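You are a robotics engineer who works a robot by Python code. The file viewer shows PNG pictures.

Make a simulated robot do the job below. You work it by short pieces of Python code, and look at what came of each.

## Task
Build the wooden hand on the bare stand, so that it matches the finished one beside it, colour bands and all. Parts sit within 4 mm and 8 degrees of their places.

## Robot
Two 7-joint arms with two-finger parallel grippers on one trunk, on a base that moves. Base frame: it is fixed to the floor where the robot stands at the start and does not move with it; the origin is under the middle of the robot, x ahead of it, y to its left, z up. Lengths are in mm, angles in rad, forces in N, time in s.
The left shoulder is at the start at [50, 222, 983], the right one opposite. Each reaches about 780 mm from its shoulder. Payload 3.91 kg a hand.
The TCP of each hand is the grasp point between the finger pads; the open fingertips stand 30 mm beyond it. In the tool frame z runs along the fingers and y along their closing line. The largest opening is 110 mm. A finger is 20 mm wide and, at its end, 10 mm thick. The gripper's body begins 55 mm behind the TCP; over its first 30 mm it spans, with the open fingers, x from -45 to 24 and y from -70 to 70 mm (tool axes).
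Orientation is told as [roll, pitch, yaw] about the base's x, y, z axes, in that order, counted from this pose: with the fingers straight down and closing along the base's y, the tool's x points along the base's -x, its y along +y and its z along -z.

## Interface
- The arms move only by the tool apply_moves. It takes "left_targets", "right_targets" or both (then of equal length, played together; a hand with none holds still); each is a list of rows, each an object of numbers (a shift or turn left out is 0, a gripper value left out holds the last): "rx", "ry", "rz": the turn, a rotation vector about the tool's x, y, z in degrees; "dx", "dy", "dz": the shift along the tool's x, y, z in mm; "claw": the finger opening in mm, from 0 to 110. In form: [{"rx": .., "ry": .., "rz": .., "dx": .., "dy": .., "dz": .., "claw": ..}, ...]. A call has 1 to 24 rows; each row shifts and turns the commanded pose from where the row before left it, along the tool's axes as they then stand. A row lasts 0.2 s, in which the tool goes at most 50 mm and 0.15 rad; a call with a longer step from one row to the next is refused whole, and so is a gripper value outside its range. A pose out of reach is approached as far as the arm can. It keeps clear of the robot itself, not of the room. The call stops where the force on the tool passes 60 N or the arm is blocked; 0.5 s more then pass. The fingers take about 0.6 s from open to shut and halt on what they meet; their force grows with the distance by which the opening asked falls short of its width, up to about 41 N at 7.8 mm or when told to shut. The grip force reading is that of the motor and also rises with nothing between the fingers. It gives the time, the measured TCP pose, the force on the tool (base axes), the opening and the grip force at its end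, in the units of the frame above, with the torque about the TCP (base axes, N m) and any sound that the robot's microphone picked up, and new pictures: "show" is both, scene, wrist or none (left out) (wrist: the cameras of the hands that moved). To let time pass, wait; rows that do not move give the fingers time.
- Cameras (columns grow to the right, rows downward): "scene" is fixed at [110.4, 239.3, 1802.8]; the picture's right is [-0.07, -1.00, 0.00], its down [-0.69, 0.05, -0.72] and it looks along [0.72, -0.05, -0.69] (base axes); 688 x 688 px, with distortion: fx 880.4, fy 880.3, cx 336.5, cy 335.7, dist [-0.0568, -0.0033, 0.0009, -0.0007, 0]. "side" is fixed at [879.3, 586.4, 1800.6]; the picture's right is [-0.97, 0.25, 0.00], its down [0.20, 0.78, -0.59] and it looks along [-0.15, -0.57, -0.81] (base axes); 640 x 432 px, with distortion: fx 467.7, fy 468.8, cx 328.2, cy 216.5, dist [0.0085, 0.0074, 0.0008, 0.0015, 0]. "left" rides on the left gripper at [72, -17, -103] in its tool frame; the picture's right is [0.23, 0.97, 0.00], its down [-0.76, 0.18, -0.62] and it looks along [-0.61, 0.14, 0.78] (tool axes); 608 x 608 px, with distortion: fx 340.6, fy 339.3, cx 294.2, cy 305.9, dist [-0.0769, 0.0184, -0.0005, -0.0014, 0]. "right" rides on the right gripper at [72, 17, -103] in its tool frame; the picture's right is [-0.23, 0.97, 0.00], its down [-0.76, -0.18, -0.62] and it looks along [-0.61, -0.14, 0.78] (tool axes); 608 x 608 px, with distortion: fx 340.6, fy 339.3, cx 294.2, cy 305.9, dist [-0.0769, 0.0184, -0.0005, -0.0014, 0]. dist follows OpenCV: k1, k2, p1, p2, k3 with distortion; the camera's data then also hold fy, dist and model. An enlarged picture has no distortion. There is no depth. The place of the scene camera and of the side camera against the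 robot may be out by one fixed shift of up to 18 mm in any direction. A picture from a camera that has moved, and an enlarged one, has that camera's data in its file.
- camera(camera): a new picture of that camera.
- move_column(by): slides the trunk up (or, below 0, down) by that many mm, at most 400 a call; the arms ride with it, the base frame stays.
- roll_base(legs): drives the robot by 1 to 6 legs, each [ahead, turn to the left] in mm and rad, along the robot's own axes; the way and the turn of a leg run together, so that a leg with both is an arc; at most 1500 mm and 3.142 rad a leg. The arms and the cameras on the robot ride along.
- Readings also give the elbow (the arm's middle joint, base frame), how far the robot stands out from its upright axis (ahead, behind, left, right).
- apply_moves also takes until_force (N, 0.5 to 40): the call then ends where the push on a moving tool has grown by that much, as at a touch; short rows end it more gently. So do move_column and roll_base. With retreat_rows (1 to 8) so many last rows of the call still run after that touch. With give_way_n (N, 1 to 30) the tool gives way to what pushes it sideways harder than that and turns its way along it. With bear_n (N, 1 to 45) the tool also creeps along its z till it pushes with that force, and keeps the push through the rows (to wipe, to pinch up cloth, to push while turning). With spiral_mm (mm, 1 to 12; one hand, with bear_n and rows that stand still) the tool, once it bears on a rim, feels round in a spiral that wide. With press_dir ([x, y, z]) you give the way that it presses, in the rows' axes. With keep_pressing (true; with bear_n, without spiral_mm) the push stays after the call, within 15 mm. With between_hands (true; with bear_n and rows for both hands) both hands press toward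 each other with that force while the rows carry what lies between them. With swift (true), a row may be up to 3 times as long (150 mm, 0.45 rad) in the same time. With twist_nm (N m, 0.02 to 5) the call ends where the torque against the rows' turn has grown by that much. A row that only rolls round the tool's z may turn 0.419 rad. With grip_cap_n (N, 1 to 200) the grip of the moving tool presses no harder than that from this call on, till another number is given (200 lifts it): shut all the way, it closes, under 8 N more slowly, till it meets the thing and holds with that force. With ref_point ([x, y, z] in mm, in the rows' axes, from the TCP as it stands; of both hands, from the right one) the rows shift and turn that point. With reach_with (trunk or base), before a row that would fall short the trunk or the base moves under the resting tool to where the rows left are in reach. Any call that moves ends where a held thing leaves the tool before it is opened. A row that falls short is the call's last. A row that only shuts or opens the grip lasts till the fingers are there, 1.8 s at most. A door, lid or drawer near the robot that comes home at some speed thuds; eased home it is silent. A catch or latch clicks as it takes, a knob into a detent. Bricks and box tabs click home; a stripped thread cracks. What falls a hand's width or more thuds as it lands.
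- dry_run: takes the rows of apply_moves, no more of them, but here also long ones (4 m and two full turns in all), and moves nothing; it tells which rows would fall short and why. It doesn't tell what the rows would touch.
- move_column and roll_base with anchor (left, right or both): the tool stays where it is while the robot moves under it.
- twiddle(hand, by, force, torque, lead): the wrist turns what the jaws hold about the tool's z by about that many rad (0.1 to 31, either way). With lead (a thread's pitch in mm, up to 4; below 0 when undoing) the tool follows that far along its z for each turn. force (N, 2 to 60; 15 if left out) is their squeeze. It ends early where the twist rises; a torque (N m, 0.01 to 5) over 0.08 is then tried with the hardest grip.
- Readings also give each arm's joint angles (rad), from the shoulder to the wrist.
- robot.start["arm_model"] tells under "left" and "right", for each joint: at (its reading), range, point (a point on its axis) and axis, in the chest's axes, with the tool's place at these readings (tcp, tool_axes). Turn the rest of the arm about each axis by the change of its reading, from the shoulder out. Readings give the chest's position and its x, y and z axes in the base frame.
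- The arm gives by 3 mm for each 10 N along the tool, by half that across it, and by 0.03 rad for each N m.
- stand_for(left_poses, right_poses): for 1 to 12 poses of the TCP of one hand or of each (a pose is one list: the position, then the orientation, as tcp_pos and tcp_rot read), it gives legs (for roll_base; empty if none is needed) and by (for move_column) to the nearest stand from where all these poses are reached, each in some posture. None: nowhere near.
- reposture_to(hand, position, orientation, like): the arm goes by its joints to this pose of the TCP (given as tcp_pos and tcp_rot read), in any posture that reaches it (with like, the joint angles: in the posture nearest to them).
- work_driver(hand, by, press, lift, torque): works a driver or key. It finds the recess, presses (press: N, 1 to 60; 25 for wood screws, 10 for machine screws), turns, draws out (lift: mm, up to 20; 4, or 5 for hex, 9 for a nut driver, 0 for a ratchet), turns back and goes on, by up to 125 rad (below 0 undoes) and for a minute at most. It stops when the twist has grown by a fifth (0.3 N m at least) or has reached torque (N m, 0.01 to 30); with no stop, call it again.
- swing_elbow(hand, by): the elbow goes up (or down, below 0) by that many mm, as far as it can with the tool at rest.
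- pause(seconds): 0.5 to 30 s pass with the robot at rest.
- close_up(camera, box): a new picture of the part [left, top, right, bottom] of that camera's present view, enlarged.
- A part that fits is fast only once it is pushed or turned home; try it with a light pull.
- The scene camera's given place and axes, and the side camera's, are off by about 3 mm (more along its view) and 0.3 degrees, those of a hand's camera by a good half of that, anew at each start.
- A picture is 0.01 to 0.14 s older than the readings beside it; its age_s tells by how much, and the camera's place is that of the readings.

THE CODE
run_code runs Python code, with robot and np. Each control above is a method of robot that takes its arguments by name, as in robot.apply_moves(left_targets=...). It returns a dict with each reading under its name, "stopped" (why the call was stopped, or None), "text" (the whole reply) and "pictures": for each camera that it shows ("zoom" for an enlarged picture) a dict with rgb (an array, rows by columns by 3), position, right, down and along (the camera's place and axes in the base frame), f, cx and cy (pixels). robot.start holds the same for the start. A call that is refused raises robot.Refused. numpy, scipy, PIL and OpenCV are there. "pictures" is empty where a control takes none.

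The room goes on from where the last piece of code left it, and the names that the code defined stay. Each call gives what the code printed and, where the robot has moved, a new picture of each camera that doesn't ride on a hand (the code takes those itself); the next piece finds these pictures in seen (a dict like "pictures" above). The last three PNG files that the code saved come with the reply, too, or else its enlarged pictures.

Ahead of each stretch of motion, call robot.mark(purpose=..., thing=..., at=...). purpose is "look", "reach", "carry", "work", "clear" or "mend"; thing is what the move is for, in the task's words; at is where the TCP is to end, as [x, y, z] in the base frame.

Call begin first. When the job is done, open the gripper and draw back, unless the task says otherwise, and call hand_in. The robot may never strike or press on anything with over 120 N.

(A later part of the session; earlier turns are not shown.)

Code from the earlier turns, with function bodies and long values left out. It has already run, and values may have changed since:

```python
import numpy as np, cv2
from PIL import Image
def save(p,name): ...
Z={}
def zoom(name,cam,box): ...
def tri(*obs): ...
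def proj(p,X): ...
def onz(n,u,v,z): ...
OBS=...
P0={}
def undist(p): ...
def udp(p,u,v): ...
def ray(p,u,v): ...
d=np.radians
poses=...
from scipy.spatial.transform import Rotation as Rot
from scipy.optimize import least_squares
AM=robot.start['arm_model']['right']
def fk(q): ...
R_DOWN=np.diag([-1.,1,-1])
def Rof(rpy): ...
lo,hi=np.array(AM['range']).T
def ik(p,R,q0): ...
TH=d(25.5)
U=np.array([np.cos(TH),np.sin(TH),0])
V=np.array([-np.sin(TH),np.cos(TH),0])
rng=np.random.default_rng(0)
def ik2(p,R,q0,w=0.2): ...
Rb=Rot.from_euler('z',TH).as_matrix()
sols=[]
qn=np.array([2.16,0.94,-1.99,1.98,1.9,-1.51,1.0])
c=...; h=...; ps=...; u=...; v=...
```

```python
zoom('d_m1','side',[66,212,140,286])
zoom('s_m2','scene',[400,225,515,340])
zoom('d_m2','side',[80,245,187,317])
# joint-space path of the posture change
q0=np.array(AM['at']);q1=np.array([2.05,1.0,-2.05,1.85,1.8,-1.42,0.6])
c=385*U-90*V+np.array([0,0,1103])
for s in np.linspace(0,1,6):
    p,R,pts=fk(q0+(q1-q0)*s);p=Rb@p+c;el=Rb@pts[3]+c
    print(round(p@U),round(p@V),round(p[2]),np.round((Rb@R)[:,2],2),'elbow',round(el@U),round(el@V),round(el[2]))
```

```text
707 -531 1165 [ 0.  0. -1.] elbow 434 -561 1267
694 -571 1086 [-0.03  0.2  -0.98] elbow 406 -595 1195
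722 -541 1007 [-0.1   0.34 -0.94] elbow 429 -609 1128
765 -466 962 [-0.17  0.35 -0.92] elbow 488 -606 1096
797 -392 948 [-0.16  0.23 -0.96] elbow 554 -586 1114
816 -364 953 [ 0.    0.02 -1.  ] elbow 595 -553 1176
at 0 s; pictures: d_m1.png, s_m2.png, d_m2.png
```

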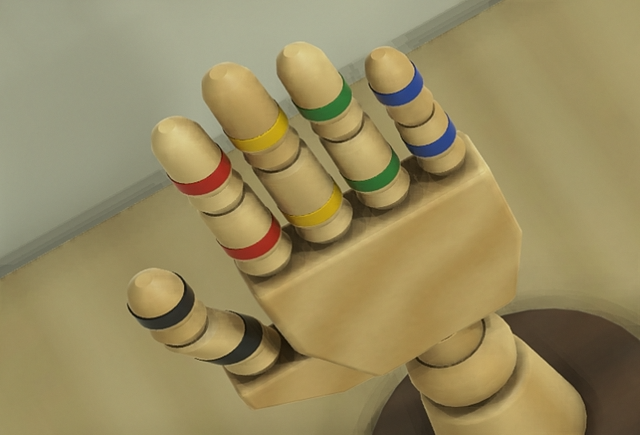

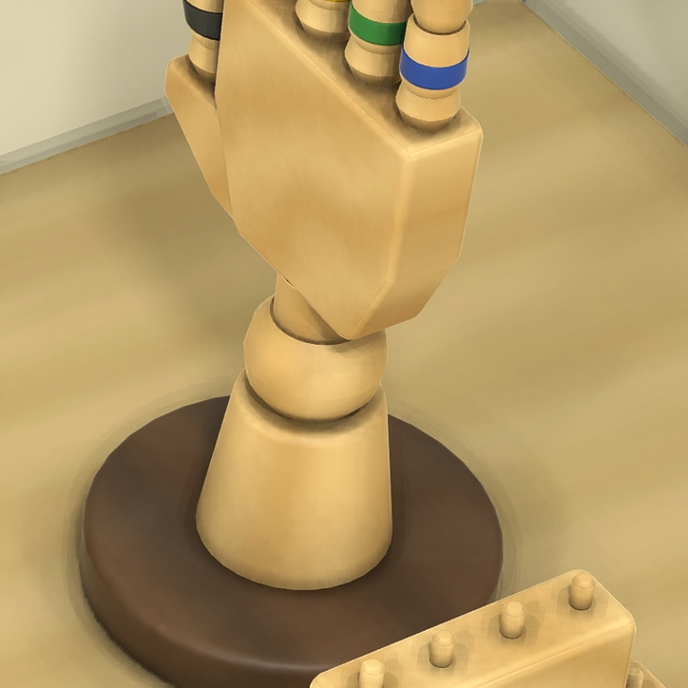

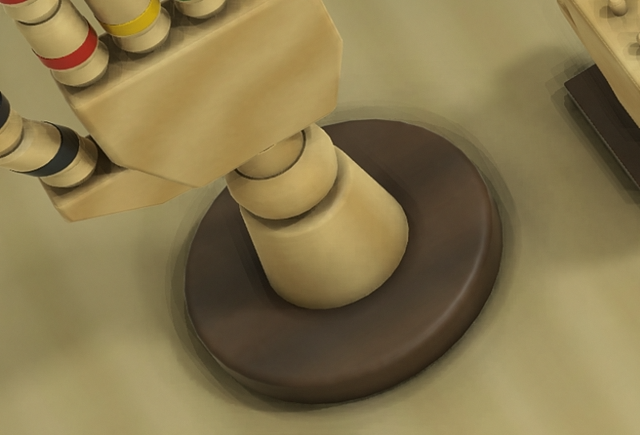

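```python
np.set_printoptions(precision=2,suppress=True,linewidth=150)
M={}
for k,a,b in [('K',(228,184),(143,281)),('R',(328,48),(164,126)),('Y',(384,56),(216,73)),('G',(431,127),(291,51)),('B',(474,246),(379,55))]:
    M[k],e=tri(('s_hand2',)+a,('d_m1',)+b);print(k,M[k],np.round(e,2))
for a,b in [('B','R'),('B','K'),('G','R')]:
    v=M[b]-M[a];print(a,b,np.degrees(np.arctan2(v[1],v[0])))
# palm's top front edge in both cameras
for n,a,b in [('d_m1',(258,297),(478,166)),('s_hand2',(238,335),(424,503))]:
    v=onz(n,*a,978)-onz(n,*b,978);print(n,np.degrees(np.arctan2(v[1],v[0])))
robot.mark(purpose='reach',thing='wrist ball',at=[865,-175,1164])
r=robot.move_column(by=120);print(r['stopped'])
r=robot.roll_base(legs=[[399,0.442]]);print(r['text'])
```

```text
K [1250.4     1.24 1003.08] [0.21 0.21]
R [1219.57  -13.68 1063.29] [0.17 0.17]
Y [1199.91  -22.91 1073.47] [0.1 0.1]
G [1179.36  -31.32 1066.92] [0.26 0.26]
B [1159.24  -39.98 1046.31] [0.01 0.01]
B R 23.55497352486646
B K 24.33054063902913
G R 23.696755095845873
d_m1 26.530025887713407
s_hand2 25.982771649259295
None
time_s: 4.8
left_tcp_pos: [556.2, 301.4, 1200.6]
left_tcp_rot: [0.001, -0.001, 0.442]
left_wrist_force: [0.2, 0.3, 0.2]
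left_ft_torque: [0.0, 0.0, -0.02]
left_grip_width: 110.0
left_grip_force: 0.0
left_joint angles: [2.173, 0.595, -1.145, 1.927, -0.756, 2.011, -1.501]
left_elbow: [451.4, 531.8, 1256.0]
right_tcp_pos: [858.4, -176.5, 1165.5]
right_tcp_rot: [-0.001, -0.001, 0.44]
right_wrist_force: [0.3, 0.1, -0.6]
right_ft_torque: [-0.05, 0.0, 0.02]
right_grip_width: 110.0
right_grip_force: 0.0
right_joint angles: [0.127, 2.136, 0.213, 1.63, 2.176, -1.841, 0.171]
right_elbow: [625.2, -318.9, 1268.6]
trunk travel left (down, up): [-345.0, 138.0]
robot x, y, heading: [377.1, 85.9, 0.443]
stands out: [367.0, 293.0, 441.0, 537.0]
chest position: [377.8, 86.6, 1101.1]
chest axes: [[0.9041, 0.4274, -0.0001], [-0.4274, 0.9041, 0.0001], [0.0001, 0.0, 1.0]]
at 5 s; pictures: scene, side
```

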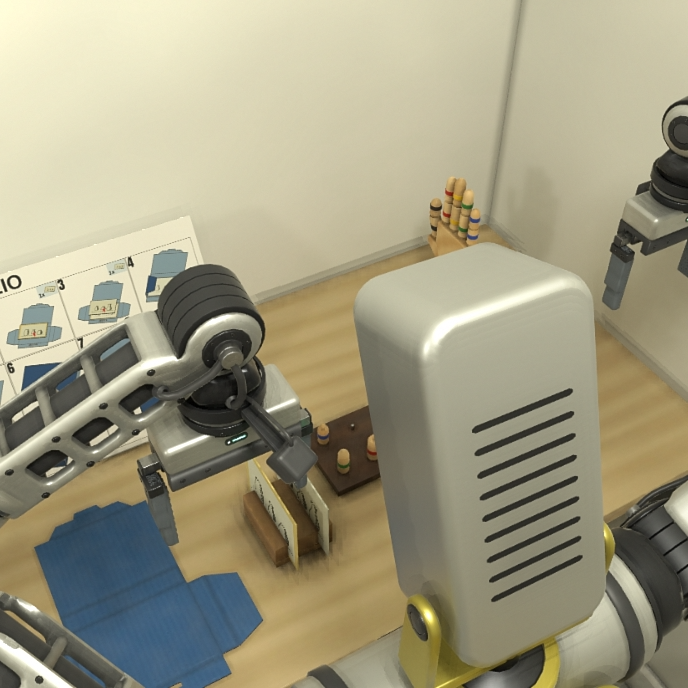

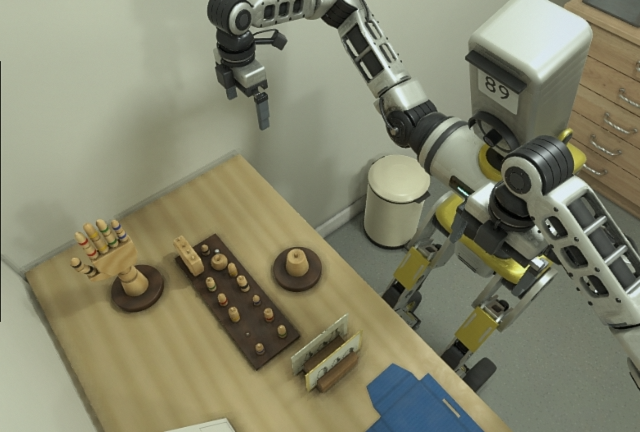

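```python
ST={}
def state(r):
    global CUR
    CUR=r;return r
state(r)
def tcp(r=None):
    r=r or CUR
    return np.array(r['right_tcp_pos'],float),Rof(r['right_tcp_rot'])
def shot(name,box=None,sv=True):
    r=robot.camera(camera='right') if box is None else robot.close_up(camera='right',box=[int(b) for b in box])
    p=r['pictures']['right' if box is None else 'zoom'];p['tcp']=tcp();Z[name]=p
    if sv: save(p,name+'.png')
    return p
shot('R1')
print({k:v for k,v in Z['R1'].items() if k!='rgb'})
p=zoom('d_grip2','side',[180,20,340,135])
im=p['rgb'].copy();t,R=tcp()
for x in (-45,-24,24):
    for y in (-55,55):
        for z in (-55,-85):
            q=proj(p,t+R@np.array([x,y,z]));cv2.circle(im,tuple(int(a) for a in q),2,(255,0,0),-1)
for x in (-10,10):
    for y in (-55,55,65):
        q=proj(p,t+R@np.array([x,y,30]));cv2.circle(im,tuple(int(a) for a in q),2,(0,255,0),-1)
Image.fromarray(im).resize((1280,870)).save('ov.png')
```

```text
{'position': array([ 785.9, -191.2, 1268.3]), 'right': array([-0.21,  0.98,  0.  ]), 'down': array([0.76, 0.16, 0.62]), 'along': array([ 0.61,  0.13, -0.78]), 'f': 340.6, 'cx': 294.2, 'cy': 305.9, 'fy': 339.3, 'dist': array([-0.08,  0.02, -0.  , -0.  ,  0.  ]), 'model': 'radial', 'age_s': 0.037, 'tcp': (array([ 858.4, -176.5, 1165.5]), array([[-0.9 , -0.43,  0.  ],
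       [-0.43,  0.9 , -0.  ],
       [-0.  , -0.  , -1.  ]]))}
at 5 s; pictures: R1.png, d_grip2.png, ov.png
```

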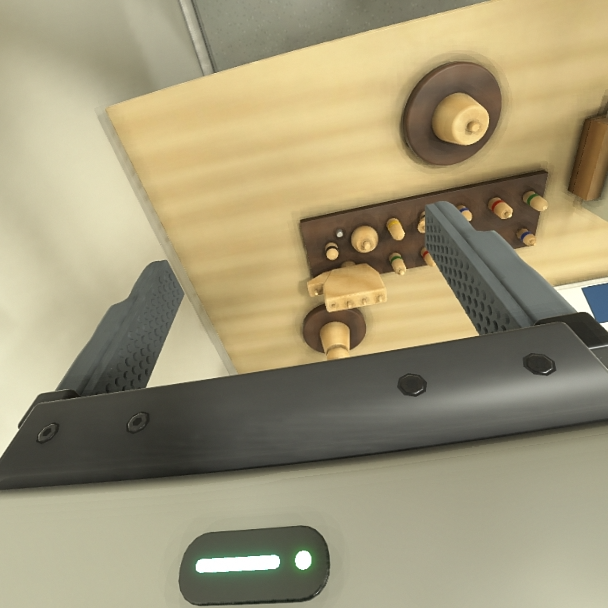

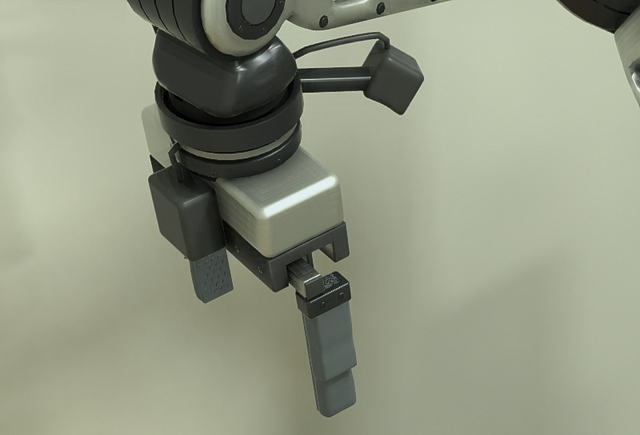

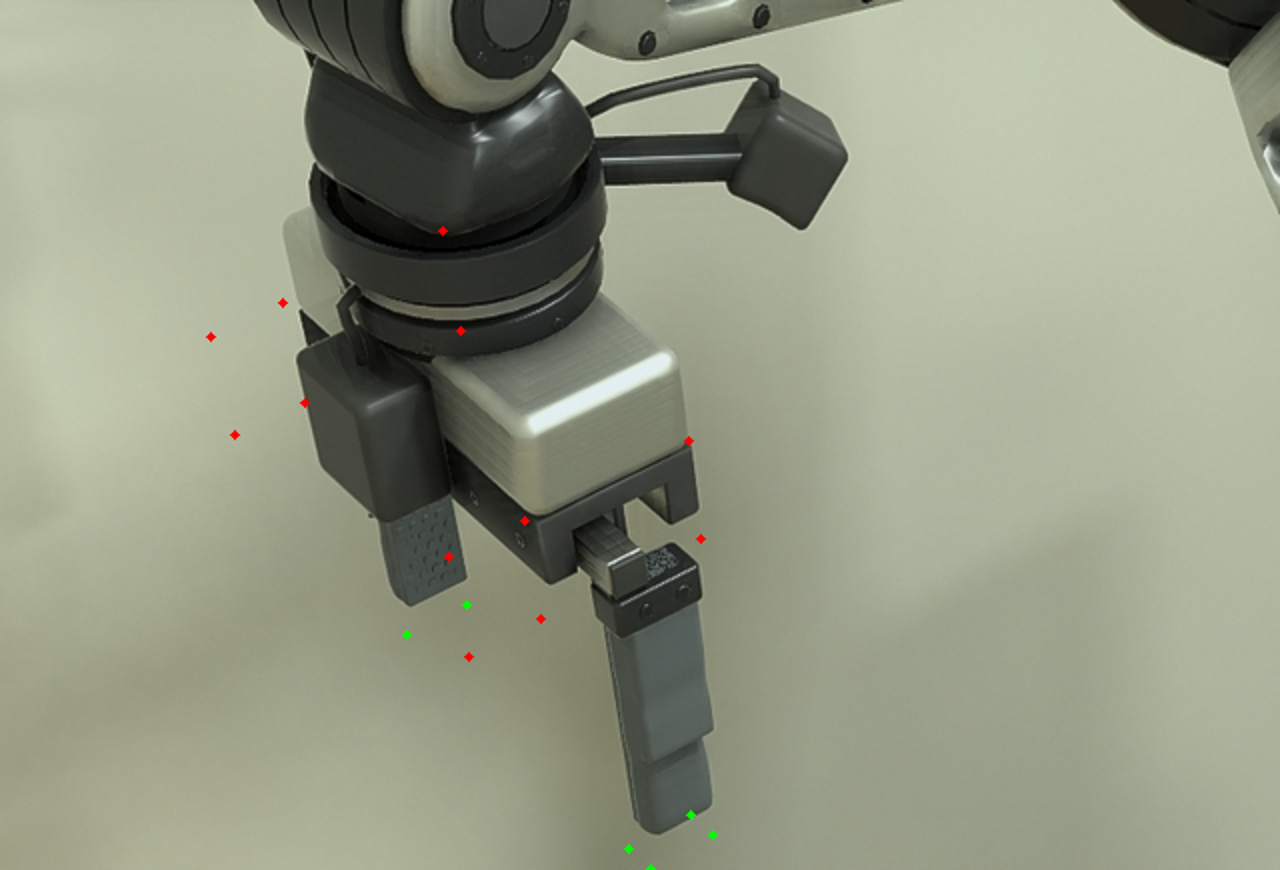

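```python
def overlay(name,pts,out=None,scale=1):
    p=Z[name];im=p['rgb'].copy()
    if scale!=1: im=cv2.resize(im,None,fx=scale,fy=scale,interpolation=cv2.INTER_CUBIC)
    for k,X in pts.items():
        q=(projd(p,X)+0.5)*scale-0.5
        if np.all(np.abs(q)<5000):
            cv2.drawMarker(im,tuple(int(round(a)) for a in q),(255,0,255),cv2.MARKER_CROSS,9,1)
    Image.fromarray(im).save((out or name+'_o')+'.png')
def projd(p,X):
    X=np.asarray(X,float)-p['position'];z=X@p['along'];x=(X@p['right'])/z;y=(X@p['down'])/z
    if 'dist' in p:
        k1,k2,p1,p2,k3=p['dist'];r2=x*x+y*y;s=1+k1*r2+k2*r2*r2
        x,y=x*s+2*p1*x*y+p2*(r2+2*x*x),y*s+p1*(r2+2*y*y)+2*p2*x*y
    return np.array([p['cx']+p['f']*x,p['cy']+p.get('fy',p['f'])*y])
for n,b in [('R1a',[298,205,418,325]),('R1b',[410,70,520,180]),('R1c',[452,160,562,270])]:
    shot(n,b,False);overlay(n,P0)
```

```text
at 5 s; pictures: R1a_o.png, R1b_o.png, R1c_o.png
```

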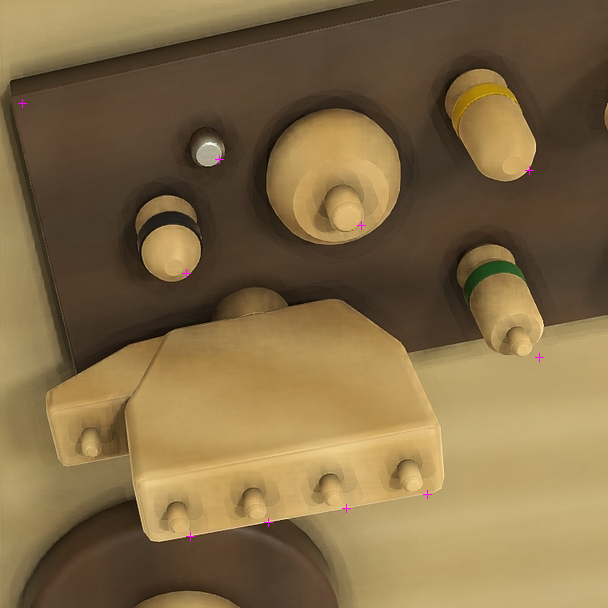

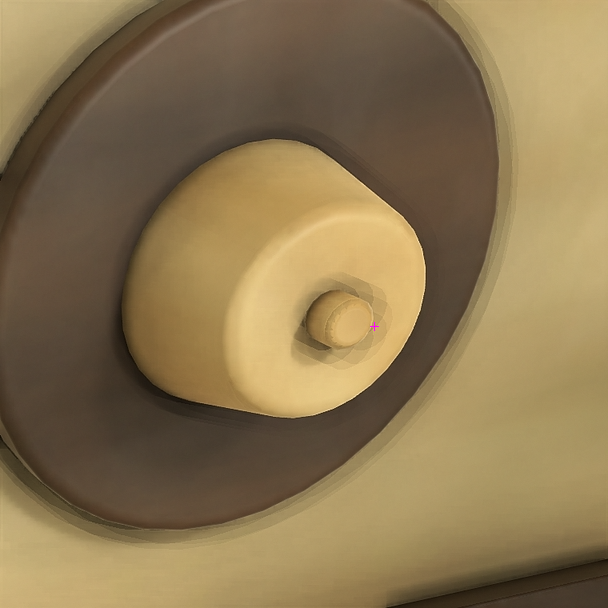

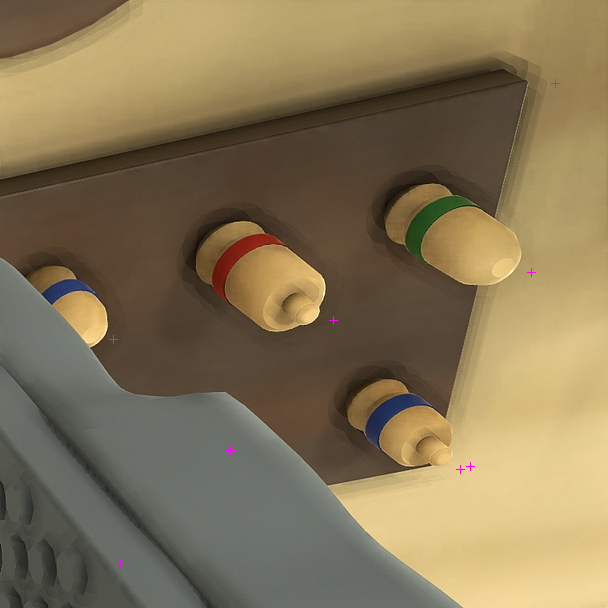

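```python
OB=[]
def add(name,dct,sig=1.2):
    for k,(u,v) in dct.items(): OB.append((k,name,u,v,sig))
for k,o in OBS.items():
    if k[0]!='m' and not k.startswith('tray'):
        for n,u,v in o: OB.append((k,n,u,v,1.5))
add('R1a',dict(bigpin=(208,152),Kt=(174,267),ball=(346,216),Yt=(513,166),Gl=(523,348),p1=(413,483),p2=(333,497),p3=(256,511),p4=(178,525),pT=(91,449)))
add('R1b',dict(stand=(350,323)))
add('R1c',dict(Rl=(309,314),Gt=(504,267),Bl=(443,457),Bt=(93,335)))
add('s_t1',dict(pT=(516,161)),2)
F={k:v.copy() for k,v in P0.items()};F['pT']=np.array([1075,-90,865.])
CAL=np.zeros(21)
def camkind(p):
    if 'tcp' in p: return 'h'
    return 's' if p['position'][0]<500 else 'd'
def corrected(p,cal=None,vn=None):
    cal=CAL if cal is None else cal
    k=camkind(p);q=dict(p)
    if k=='h':
        R=p['tcp'][1];dt=R@cal[15:18];w=R@cal[18:21]
        if vn is not None:
            dt=dt+vn[:3];w=w+vn[3:]
    elif k=='s': dt=cal[0:3]+cal[3:6];w=cal[6:9]
    else: dt=cal[0:3]+cal[9:12];w=cal[12:15]
    Q=Rot.from_rotvec(w*1e-3).as_matrix()
    q['position']=p['position']+dt
    for a in ('right','down','along'): q[a]=Q@p[a]
    return q
PRI=np.r_[[10]*3,[2.5]*3,[4]*3,[2.5]*3,[4]*3,[1.5]*3,[2.5]*3].astype(float)
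EXTRA=[]
def bundle(verbose=True):
    global CAL,VN
    keys=sorted({o[0] for o in OB});names=sorted({o[1] for o in OB})
    vid={n:tuple(np.round(Z[n]['tcp'][0],1)) for n in names if 'tcp' in Z[n]}
    vs=sorted(set(vid.values()));nk=len(keys)
    def unpack(x): return x[:21],{k:x[21+3*i:24+3*i] for i,k in enumerate(keys)},{v:x[21+3*nk+6*i:27+3*nk+6*i] for i,v in enumerate(vs)}
    def f(x):
        cal,Fx,vn=unpack(x);C={n:corrected(Z[n],cal,vn[vid[n]] if n in vid else None) for n in names}
        res=[(projd(C[n],Fx[k])-(u,v))/s for k,n,u,v,s in OB]
        ex=[np.atleast_1d(e(cal,Fx)) for e in EXTRA]
        return np.concatenate(res+[cal/PRI]+[vn[v]/np.array([.2,.2,.2,1,1,1]) for v in vs]+ex)
    x0=np.concatenate([CAL]+[F[k] for k in keys]+[np.zeros(6*len(vs))])
    s=least_squares(f,x0,method='lm');cal,Fx,VN=unpack(s.x);CAL=cal.copy()
    sd=np.sqrt(np.diag(np.linalg.inv(s.jac.T@s.jac)))
    for k in keys:F[k]=Fx[k].copy()
    if verbose:
        print('shift',CAL[:3],'hand',CAL[15:],'sd',sd[15:21])
        rr=s.fun[:2*len(OB)].reshape(-1,2)
        print('rms',np.sqrt((rr**2).mean()),[(o[0],o[1],np.round(x,1)) for o,x in zip(OB,rr) if np.linalg.norm(x)>2.5])
        for i,k in enumerate(keys):
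            if verbose is True or k in verbose: print(k,F[k],sd[21+3*i:24+3*i])
bundle()
```

```text
shift [ 0.94  0.48 -3.11] hand [ 0.02 -0.   -0.07 -0.34  0.16  0.21] sd [1.48 1.49 1.49 2.27 2.32 2.03]
rms 0.36769452246854106 []
Bl [933.35 199.6  839.93] [2.18 2.84 3.21]
Bt [921.92  85.34 835.68] [2.1  2.4  3.22]
Gl [1017.72   21.2   851.59] [2.36 2.19 3.22]
Gt [879.82 174.33 844.73] [2.06 2.74 3.14]
Kl [948.16  29.72 842.78] [2.22 2.23 3.31]
Kt [1023.53  -81.36  831.66] [2.44 1.96 3.44]
Rl [900.81 129.5  848.74] [2.06 2.56 3.13]
Rt [996.29  65.55 843.55] [2.35 2.34 3.33]
Yl [975.67 110.23 854.83] [2.27 2.5  3.22]
Yt [964.35  -3.98 848.26] [2.18 2.11 3.21]
ball [993.51 -39.79 839.22] [2.29 2.03 3.32]
bigpin [996.69 -76.55 808.35] [2.35 1.98 3.55]
p1 [1039.91  -14.22  897.81] [2.41 2.06 2.99]
p2 [1049.54  -34.01  897.41] [2.46 2.02 3.01]
p3 [1058.56  -53.55  897.73] [2.51 1.98 3.03]
p4 [1068.39  -73.31  897.28] [2.57 1.94 3.06]
pT [1076.72  -94.34  856.15] [2.8  1.95 3.49]
pin [954.84 155.26 808.82] [2.27 2.66 3.52]
stand [812.24  16.53 869.54] [1.87 2.16 2.98]
at 5 s; pictures: none, as the robot has not moved
```

```python
def chest():
    return np.array(CUR['chest position']),np.array(CUR['chest axes']).T
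c,Rc=chest()
pg=np.array([885,-35,1010.]);rg=[0,0,d(15)]
q0=np.array(CUR['right_joint angles'])
q1,e,m=ik2(Rc.T@(pg-c),Rc.T@Rof(rg),np.array([2.1,1.0,-2.0,1.85,1.8,-1.45,0.9]),w=1);print(q1,e,m)
for s in np.linspace(0,1,6):
    p,R,pts=fk(q0+(q1-q0)*s);p=Rc@p+c;el=Rc@pts[3]+c
    print(round(p@U),round(p@V),round(p[2]),np.round((Rc@R)[:,2],2),'elbow',round(el@U),round(el@V),round(el[2]))
robot.mark(purpose='reach',thing='wrist ball',at=list(pg))
r=state(robot.reposture_to(hand='right',position=list(pg),orientation=rg,like=[float(a) for a in q1]));print(r['text'])
shot('R2',sv=False);overlay('R2',F)
```

```text
[ 2.27  1.13 -2.1   1.85  1.87 -1.61  0.83] 0.022516868750032195 0.4017067754152288
699 -527 1164 [ 0.  0. -1.] elbow 425 -556 1265
675 -569 1099 [-0.03  0.19 -0.98] elbow 390 -587 1198
694 -548 1031 [-0.1   0.33 -0.94] elbow 405 -603 1133
734 -488 995 [-0.16  0.34 -0.93] elbow 457 -604 1104
767 -430 992 [-0.15  0.22 -0.96] elbow 513 -592 1123
784 -413 1010 [ 0.  0. -1.] elbow 542 -570 1184
time_s: 9.1
left_tcp_pos: [556.6, 301.5, 1200.7]
left_tcp_rot: [0.001, -0.001, 0.443]
left_wrist_force: [-0.2, -0.5, 0.2]
left_ft_torque: [0.0, 0.01, -0.02]
left_grip_width: 110.0
left_grip_force: 0.0
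left_joint angles: [2.173, 0.593, -1.143, 1.925, -0.756, 2.012, -1.499]
left_elbow: [450.8, 531.0, 1253.5]
right_tcp_pos: [886.3, -35.2, 1008.7]
right_tcp_rot: [0.003, 0.005, 0.262]
right_wrist_force: [0.0, 0.0, -0.4]
right_ft_torque: [0.01, -0.06, -0.03]
right_grip_width: 110.0
right_grip_force: 0.1
right_joint angles: [2.182, 1.147, -1.998, 1.847, 1.845, -1.639, 0.838]
right_elbow: [737.6, -283.8, 1173.8]
trunk travel left (down, up): [-345.0, 138.0]
robot x, y, heading: [377.5, 86.1, 0.443]
stands out: [456.0, 293.0, 441.0, 554.0]
chest position: [379.2, 85.2, 1102.1]
chest axes: [[0.904, 0.4276, -0.0001], [-0.4276, 0.904, 0.0001], [0.0002, 0.0, 1.0]]
at 9 s; pictures: scene, side, R2_o.png
```

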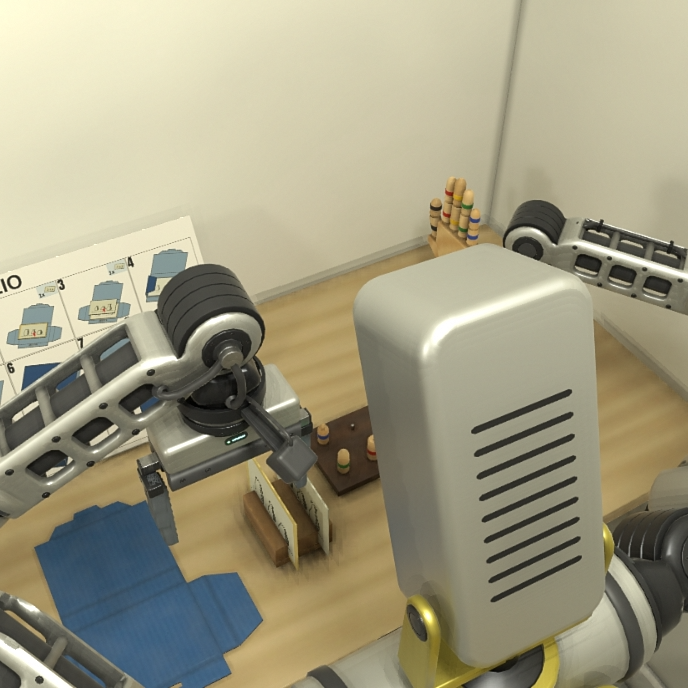

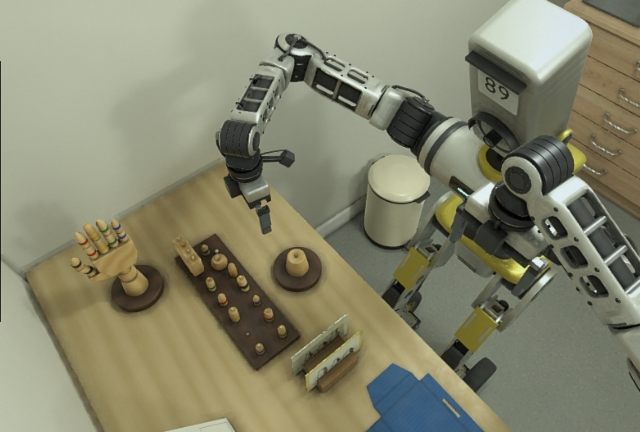

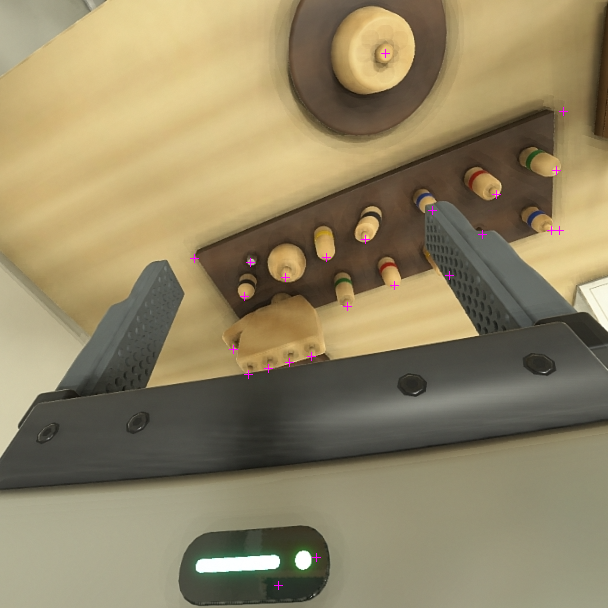

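```python
def tiles(name,keys,size=50,cols=3,T=304,mark=False):
    global MONT
    base=corrected(shot(name,sv=False));ims=[];MONT=[]
    for k in keys:
        X=F[k] if isinstance(k,str) else k[1]
        k=k if isinstance(k,str) else k[0]
        u,v=projd(base,X)
        l=int(np.clip(round(u-size/2),0,608-size));t=int(np.clip(round(v-size/2),0,608-size))
        p=shot(name+'_'+k,[l,t,l+size,t+size],False)
        s=T/p['rgb'].shape[1]
        p['rgb']=cv2.resize(p['rgb'],(T,T),interpolation=cv2.INTER_AREA if s<1 else cv2.INTER_CUBIC)
        p['f']*=s;p['cx']=(p['cx']+.5)*s-.5;p['cy']=(p['cy']+.5)*s-.5
        im=p['rgb'].copy();cv2.putText(im,k,(4,16),0,0.55,(0,255,255),1)
        if mark: cv2.drawMarker(im,tuple(int(round(a)) for a in projd(corrected(p),X)),(255,0,255),cv2.MARKER_CROSS,7,1)
        i=len(ims);MONT.append((k,name+'_'+k,(i%cols)*T,(i//cols)*T));ims.append(im)
    cols=min(cols,len(ims))
    while len(ims)%cols: ims.append(np.zeros_like(ims[0]))
    Image.fromarray(np.vstack([np.hstack(ims[i:i+cols]) for i in range(0,len(ims),cols)])).save(name+'_m.png')
    print('pred',{k:tuple(int(round(a)) for a in projd(corrected(Z[n]),F[k])+(x,y)) for k,n,x,y in MONT if k in F})
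def addm(dct,sig=1.5):
    for k,n,x,y in MONT:
        if k in dct: OB.append((k,n,dct[k][0]-x,dct[k][1]-y,sig))
tiles('R2',['stand','ball','Kt','bigpin','Yt','Gl','Kl','Rt','Rl','Gt','p1','p3'],cols=4,T=256,size=44)
```

```text
pred {'stand': (124, 128), 'ball': (384, 129), 'Kt': (642, 130), 'bigpin': (896, 131), 'Yt': (125, 382), 'Gl': (381, 386), 'Kl': (638, 382), 'Rt': (893, 385), 'Rl': (128, 643), 'Gt': (383, 642), 'p1': (640, 638), 'p3': (898, 641)}
at 9 s; pictures: R2_m.png
```

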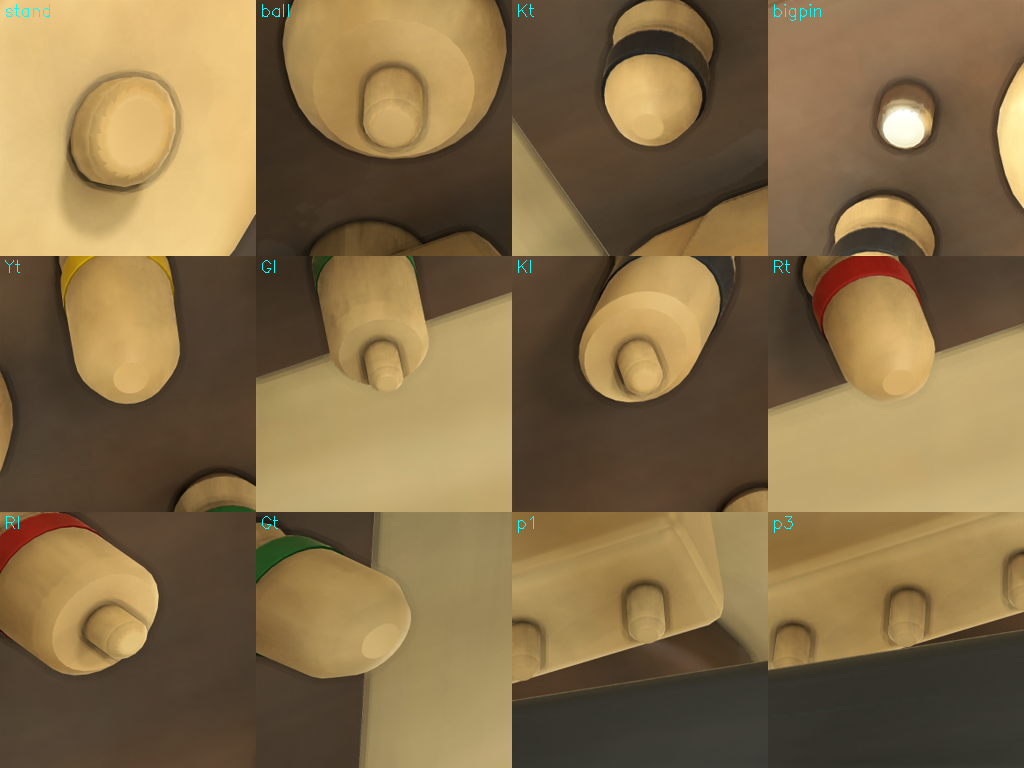

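```python
addm(dict(stand=(137,122),ball=(392,128),Kt=(650,126),bigpin=(904,128),Yt=(129,379),Gl=(388,380),Kl=(644,380),Rt=(897,382),Rl=(131,642),Gt=(380,641),p1=(648,633),p3=(907,637)))
bundle()
def toolpts(w,zs=(30,)):
    t,R=tcp();return {(x,y,z):t+R@np.array([x,y,z]) for x in (-10,10) for y in (-w/2,w/2,-w/2-10,w/2+10) for z in zs}
for n,b in [('fA',[95,245,195,345]),('fB',[410,190,510,290])]:
    shot(n,b,False);overlay(n,toolpts(110,(30,10,-10)))
```

```text
shift [-1.    4.12  0.19] hand [-0.72 -0.07 -0.01 -1.68  1.1  -0.19] sd [1.42 1.41 1.48 1.79 1.96 1.79]
rms 0.5248835281744585 []
Bl [934.36 202.86 836.96] [1.6  1.71 1.88]
Bt [922.95  87.9  832.54] [1.56 1.6  1.85]
Gl [1019.39   23.41  848.24] [1.54 1.54 1.82]
Gt [880.71 177.25 841.43] [1.58 1.69 1.82]
Kl [949.57  31.86 839.47] [1.54 1.54 1.86]
Kt [1025.43  -79.85  827.99] [1.56 1.51 1.88]
Rl [901.79 132.33 845.8 ] [1.55 1.63 1.81]
Rt [998.13  67.86 840.15] [1.57 1.58 1.85]
Yl [977.07 112.91 851.73] [1.63 1.64 1.95]
Yt [965.85  -2.23 844.98] [1.52 1.52 1.82]
ball [995.29 -37.98 835.97] [1.54 1.51 1.84]
bigpin [998.4  -75.   804.63] [1.57 1.52 1.91]
p1 [1041.87  -12.26  894.88] [1.52 1.51 1.75]
p2 [1051.6   -32.25  894.36] [1.53 1.52 1.79]
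p3 [1060.72  -51.78  894.71] [1.53 1.5  1.77]
p4 [1070.63  -71.83  894.15] [1.55 1.51 1.82]
pT [1079.04  -92.98  852.65] [1.77 1.53 2.11]
pin [956.11 158.23 805.4 ] [1.66 1.69 2.07]
stand [812.18  18.75 866.97] [1.55 1.52 1.79]
at 9 s; pictures: fA_o.png, fB_o.png
```

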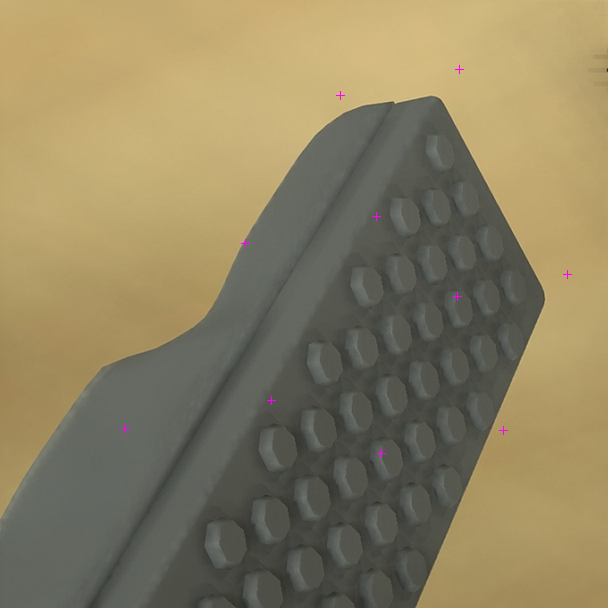

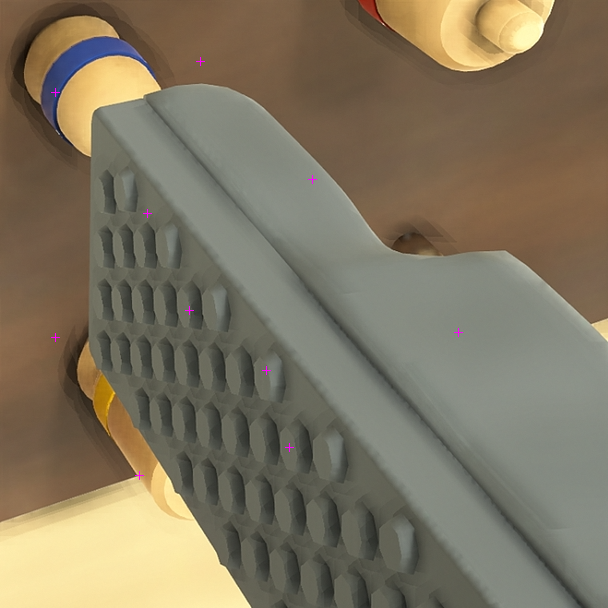

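```python
from scipy.spatial.transform import Slerp
def tric(*obs):
    A=np.zeros((3,3));b=np.zeros(3);R=[]
    for n,u,v in obs:
        o,dd=ray(corrected(Z[n]),u,v);M_=np.eye(3)-np.outer(dd,dd);A+=M_;b+=M_@o;R.append((o,dd))
    x=np.linalg.solve(A,b);return x,np.round([np.linalg.norm(np.cross(x-o,dd)) for o,dd in R],2)
BC,e=tric(('s_t1',351,516),('d_t1',324,205),('R1a',333.5,176));print('ball centre',BC,e)
print('tray',tric(('s_t3',260,637),('d_t2',627,360),('R1c',527,82)))
def Ry(yaw,pitch=0): return Rof([0,d(pitch),d(yaw)])
CMD=(pg.copy(),Rof(rg))
def mkrows(poses_,claws,start=None):
    p,R=start or CMD;rows=[]
    for (p2,R2),c_ in zip(poses_,claws):
        dd=R.T@(p2-p);rv=np.degrees(Rot.from_matrix(R.T@R2).as_rotvec())
        row=dict(dx=dd[0],dy=dd[1],dz=dd[2],rx=rv[0],ry=rv[1],rz=rv[2])
        if c_ is not None: row['claw']=c_
        rows.append({k:round(float(v),4) for k,v in row.items()});p,R=p2,R2
    return rows
def plan(wps,vmax=42,wmax=0.135,acc=14,rc=25,start=None,vend=None):
    """wps: (pos,R[,vcap[,claw]]); corners rounded by rc; eased speed"""
    p0,R0=start or CMD
    P=[np.array(p0,float)]+[np.array(w[0],float) for w in wps];Rs=[R0]+[w[1] for w in wps]
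    caps=[w[2] if len(w)>2 and w[2] else vmax for w in wps];cl=[w[3] if len(w)>3 else None for w in wps]
    L=np.array([max(np.linalg.norm(P[i+1]-P[i]),1e-3) for i in range(len(wps))]);S=np.r_[0,np.cumsum(L)]
    s=np.linspace(0,S[-1],600);X=np.stack([np.interp(s,S,[p[i] for p in P]) for i in range(3)],1)
    for i in range(1,len(P)-1):
        a=min(rc,L[i-1]*.5,L[i]*.5);m=np.abs(s-S[i])<a;t=((s[m]-S[i]+a)/(2*a))[:,None]
        A=P[i]+(P[i-1]-P[i])*a/L[i-1];B=P[i]+(P[i+1]-P[i])*a/L[i];X[m]=(1-t)**2*A+2*t*(1-t)*P[i]+t*t*B
    sl=Slerp(S,Rot.from_matrix(Rs));seg=np.clip(np.searchsorted(S,s,side='left')-1,0,len(wps)-1)
    ang=np.array([Rot.from_matrix(Rs[i].T@Rs[i+1]).magnitude() for i in range(len(wps))])
    v=np.minimum(np.array(caps,float),wmax*L/np.maximum(ang,1e-6))[seg];ds=s[1]-s[0]
    v[0]=min(v[0],4);v[-1]=min(v[-1],vend or 3)
    for i in range(1,600): v[i]=min(v[i],np.sqrt(v[i-1]**2+2*acc*ds))
    for i in range(598,-1,-1): v[i]=min(v[i],np.sqrt(v[i+1]**2+2*acc*ds))
    t=np.r_[0,np.cumsum(2*ds/(v[1:]+v[:-1]))];n=int(np.ceil(t[-1]));sk=np.interp(np.arange(1,n+1)*t[-1]/n,t,s)
    ps=[(np.array([np.interp(a,s,X[:,i]) for i in range(3)]),sl(min(a,S[-1])).as_matrix()) for a in sk]
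    cs=[cl[int(np.clip(np.searchsorted(S,a-1e-6)-1,0,len(wps)-1))] for a in sk]
    return ps,cs
def brief(r):
    t,R=tcp(r)
    print('t',r['time_s'],'tcp',t,'rpy',np.degrees(r['right_tcp_rot']),'err',t-CMD[0],'F',r['right_wrist_force'],'T',r['right_ft_torque'],'w',r['right_grip_width'],r['right_grip_force'],'stopped',r['stopped'])
    for l in r['text'].split('\n'):
        if not l.startswith(('time_s','left_','right_tcp','right_wrist_force:','right_ft','right_grip','right_joint','right_elbow','trunk','robot x','stands','chest')): print('   >',l)
def go(wps,dry=False,opts={},**kw):
    global CMD
    ps,cs=plan(wps,**kw);rows=mkrows(ps,cs)
    if dry:
        print(len(rows),robot.dry_run(right_targets=rows[:24])['text'][:600]);return
    assert len(rows)<=24,len(rows)
    r=state(robot.apply_moves(right_targets=rows,**opts))
    CMD=ps[-1] if r['stopped'] is None else tcp(r)
    brief(r);return r
RB=Ry(5.5,-8)
GB=BC-RB[:,2]*24     # ball centre 24 mm beyond the TCP
HB=GB+np.array([0,0,52])
print(GB,HB)
go([(HB+[-15,0,35],RB,None,50),(HB,RB)],dry=True)
robot.mark(purpose='reach',thing='wrist ball',at=list(GB))
go([(HB+[-15,0,35],RB,None,50),(HB,RB)])
shot('R3',sv=False);overlay('R3',F)
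```

```text
ball centre [995.49 -37.81 810.7 ] [0.37 0.47 0.53]
tray (array([843.73, 187.07, 797.13]), array([0.13, 0.03, 0.15]))
[992.16 -38.13 834.47] [992.16 -38.13 886.47]
7 every row is in reach
t 11.1 tcp [993.3 -38.2 887. ] rpy [ 0.   -7.91  5.84] err [ 1.14 -0.07  0.53] F [-1.0, -0.4, 0.5] T [0.02, 0.02, 0.01] w 50.2 0.1 stopped None
   > right joints allow a turn about the tool's z of: [2.094, -3.665]
at 11 s; pictures: scene, side, R3_o.png
```

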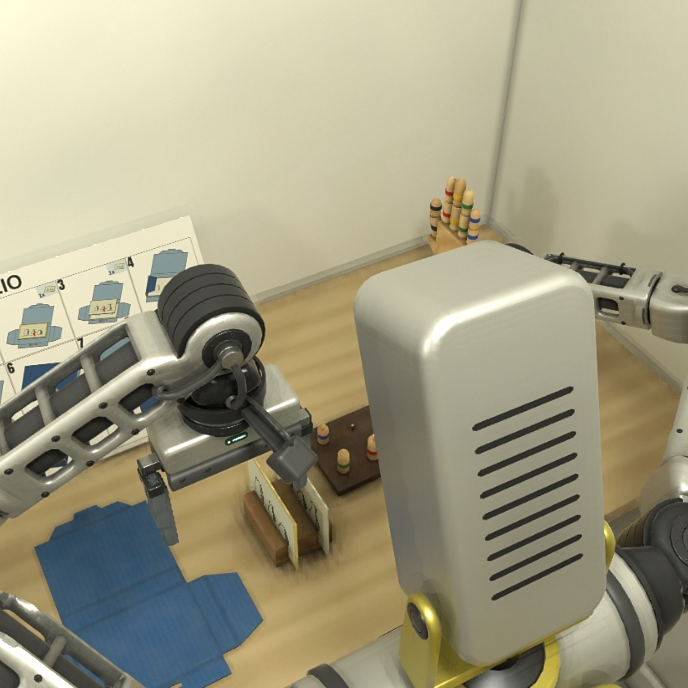

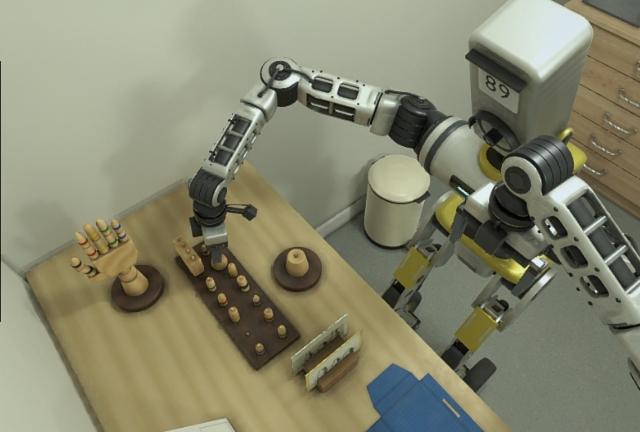

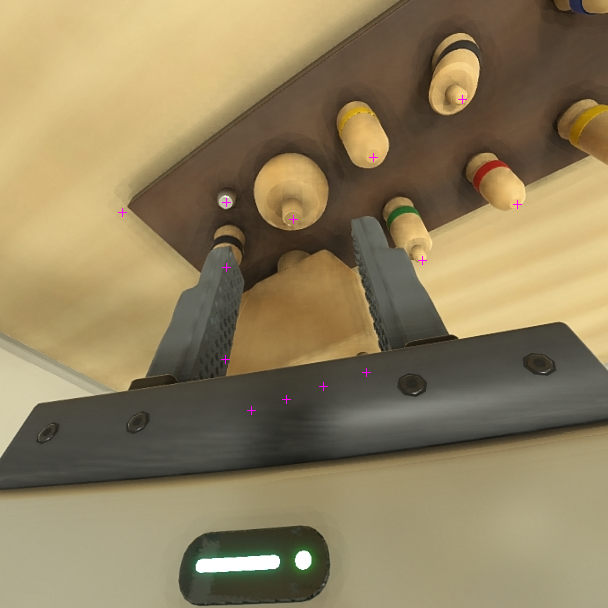

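```python
tiles('R3',['ball','bigpin','Yt','Gl','Kl','Rt'],cols=3,T=304,size=50)
for n,b in [('fC',[170,230,270,330]),('fD',[325,200,425,300])]:
    shot(n,b,False);overlay(n,toolpts(50.2,(30,10,-10)))
```

```text
pred {'ball': (153, 154), 'bigpin': (455, 151), 'Yt': (757, 153), 'Gl': (150, 456), 'Kl': (456, 459), 'Rt': (760, 456)}
at 11 s; pictures: R3_m.png, fC_o.png, fD_o.png
```

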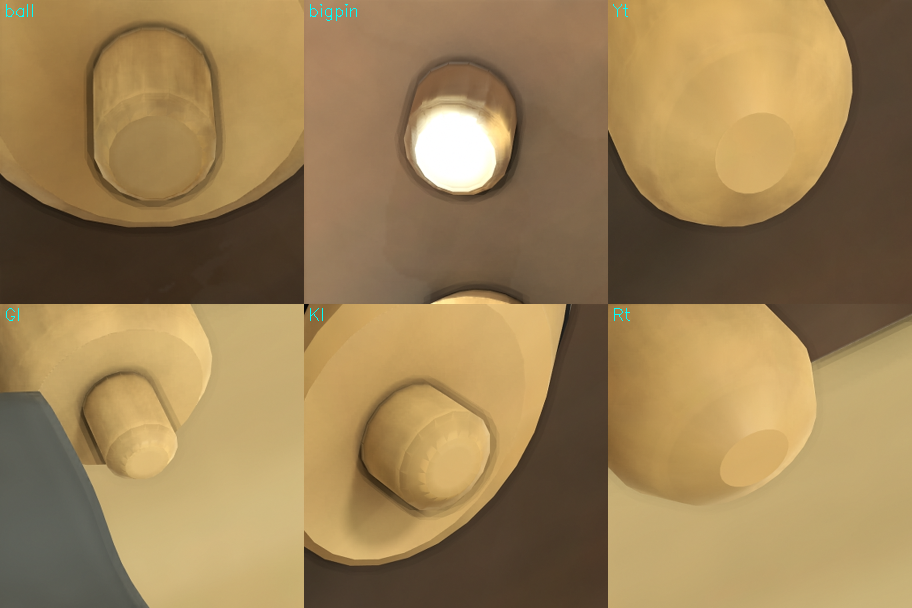

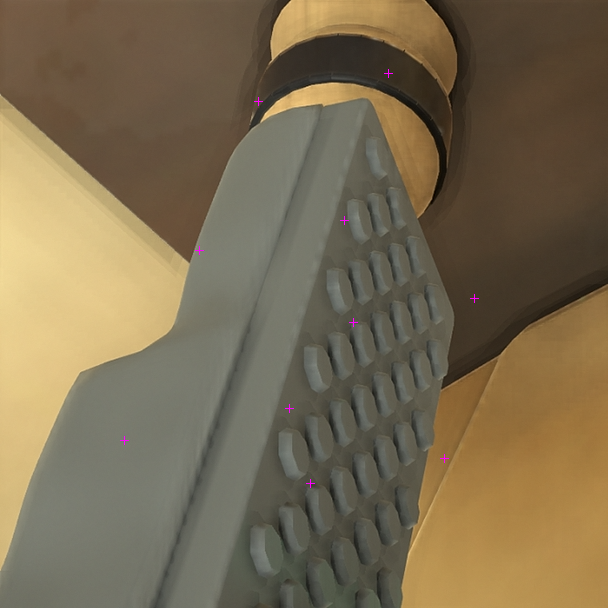

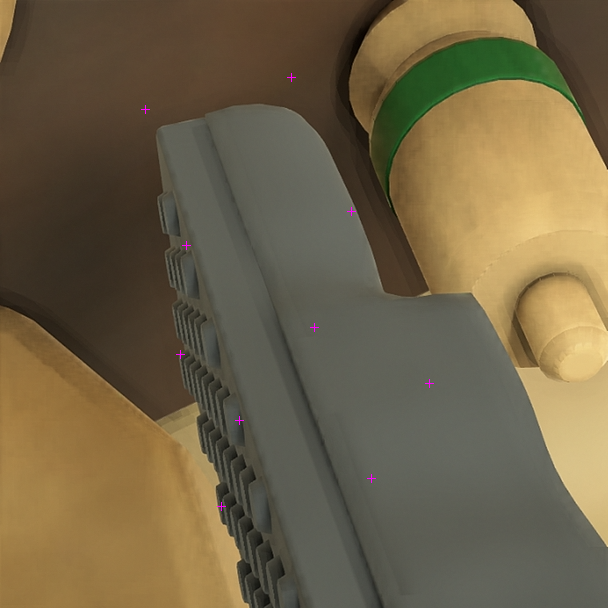

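```python
addm(dict(ball=(156,155),bigpin=(456,150),Yt=(755,153),Gl=(145,460),Kl=(454,468),Rt=(754,458)),2)
bundle()
def toolray(n,u,v,cal=None):
    p=Z[n];o,dd=ray(corrected(p,cal),u,v);t,R=p['tcp'];return R.T@(o-t),R.T@dd
def fing(sgn,a,b,cal=None):
    A=np.zeros((3,3));bb=np.zeros(3)
    for (n,u,v),w in ((a,110),(b,50.2)):
        o,dd=toolray(n,u,v,cal);o=o-np.array([0,sgn*w/2,0]);M_=np.eye(3)-np.outer(dd,dd);A+=M_;bb+=M_@o
    return np.linalg.solve(A,bb)
FF=dict(An=(-1,('fA',437,95),('fC',366,98)),Af=(-1,('fA',546,297),('fC',454,321)),As1=(-1,('fA',440,152),('fC',376,158)),As6=(-1,('fA',226,543),('fC',265,549)),Astep=(-1,('fA',105,366),('fC',80,373)),Aseam=(-1,('fA',394,102),('fC',322,104)),
 Bn=(1,('fB',94,107),('fD',157,128)),Bstep=(1,('fB',505,251),('fD',472,293)),Bseam=(1,('fB',144,96),('fD',205,116)))
for k,v in FF.items(): print(k,fing(*v),fing(*v,cal=np.zeros(21)))
```

```text
shift [-1.45  4.48  1.27] hand [-0.65 -0.3  -0.3  -1.56  1.15 -0.29] sd [1.3  1.33 1.4  1.66 1.54 1.7 ]
rms 0.5371095813808197 []
Bl [934.64 202.93 836.72] [1.48 1.54 1.65]
Bt [923.18  87.84 832.31] [1.41 1.44 1.62]
Gl [1019.89   23.13  848.03] [1.35 1.37 1.54]
Gt [880.9  177.32 841.22] [1.47 1.52 1.63]
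Kl [950.    31.79 839.24] [1.34 1.38 1.56]
Kt [1025.74  -80.15  827.81] [1.35 1.33 1.62]
Rl [902.   132.33 845.6 ] [1.42 1.47 1.61]
Rt [998.54  67.73 839.78] [1.35 1.41 1.54]
Yl [977.38 112.87 851.54] [1.49 1.48 1.74]
Yt [965.98  -2.47 844.81] [1.33 1.35 1.58]
ball [995.6  -38.1  835.73] [1.34 1.34 1.59]
bigpin [998.62 -75.29 804.38] [1.33 1.34 1.63]
p1 [1042.19  -12.49  894.8 ] [1.33 1.35 1.52]
p2 [1051.92  -32.49  894.27] [1.33 1.36 1.56]
p3 [1061.04  -52.05  894.65] [1.33 1.33 1.53]
p4 [1070.96  -72.11  894.07] [1.33 1.34 1.58]
pT [1079.36  -93.29  852.54] [1.57 1.35 1.89]
pin [956.43 158.24 805.12] [1.53 1.52 1.85]
stand [812.24  18.62 866.8 ] [1.42 1.39 1.61]
An [ 8.64 -1.81 28.22] [ 9.2  -1.69 28.26]
Af [-11.04  -1.7   27.96] [-10.47  -1.6   27.99]
As1 [ 6.35 -1.13 23.34] [ 6.91 -1.01 23.39]
As6 [  7.08  -0.52 -19.91] [  7.71  -0.32 -19.84]
Astep [  9.81 -14.73  -2.86] [ 10.43 -14.53  -2.84]
Aseam [ 9.37 -4.68 27.16] [ 9.93 -4.55 27.19]
Bn [12.26 -0.14 20.52] [12.74 -0.04 20.83]
Bstep [12.88 12.76 -8.16] [13.38 12.92 -7.81]
Bseam [12.54  2.93 20.07] [13.01  3.03 20.39]
at 11 s; pictures: none, as the robot has not moved
```

```python
def ex_f(cal,Fx):
    a=fing(*FF['An'],cal=cal);b=fing(*FF['Af'],cal=cal)
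    o,dd=toolray('fD',157,128,cal);B=o+dd*(a[2]-o[2])/dd[2]
    return np.array([(a[0]+b[0])/2/0.3,((a[2]+b[2])/2-29.3)/1.0,((a[1]-25.1)+B[1])/2/0.5])
EXTRA[:]=[ex_f];bundle(['ball','stand','bigpin','p1','p4']);print(ex_f(CAL,F))
BC,e=tric(('s_t1',351,516),('d_t1',324,205),('R1a',333.5,176));BC[:2]=F['ball'][:2];print(BC)
GB=BC-RB[:,2]*23
def err(): return tcp()[0]-CMD[0]
def grip(w,**opts):
    r=state(robot.apply_moves(right_targets=[{'claw':w}],**opts));brief(r);return r
e=err()
go([(GB-e,RB,16,46)],opts=dict())
grip(0)
shot('R4')
```

```text
shift [-3.    4.94  1.35] hand [ 0.54  0.22  0.44 -2.18  0.95 -0.35] sd [0.36 0.5  0.84 1.55 1.39 1.69]
rms 0.5393787752914734 []
ball [994.53 -37.64 834.72] [0.58 0.54 1.09]
bigpin [997.56 -74.85 803.32] [0.57 0.56 1.12]
p1 [1041.16  -12.05  893.87] [0.64 0.57 1.01]
p4 [1069.96  -71.72  893.09] [0.69 0.6  1.08]
stand [810.98  19.08 865.86] [0.45 0.62 1.14]
[-0.19 -0.41 -0.19]
[994.53 -37.64 809.47]
t 12.6 tcp [992.  -37.1 831.6] rpy [-0.06 -8.02  5.39] err [ 1.8   0.78 -0.11] F [0.3, -0.7, 0.1] T [-0.02, -0.01, -0.01] w 46.0 0.1 stopped None
   > right joints allow a turn about the tool's z of: [2.094, -3.84]
t 13.4 tcp [991.6 -37.3 831.3] rpy [-0.06 -8.02  5.39] err [ 1.4   0.58 -0.41] F [-0.8, 0.3, 0.2] T [0.0, 0.03, -0.01] w 37.2 40.8 stopped None
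   > right_mean force: [-0.1, -0.21, 0.19]
   > right joints allow a turn about the tool's z of: [2.094, -3.84]
at 13 s; pictures: scene, side, R4.png
```

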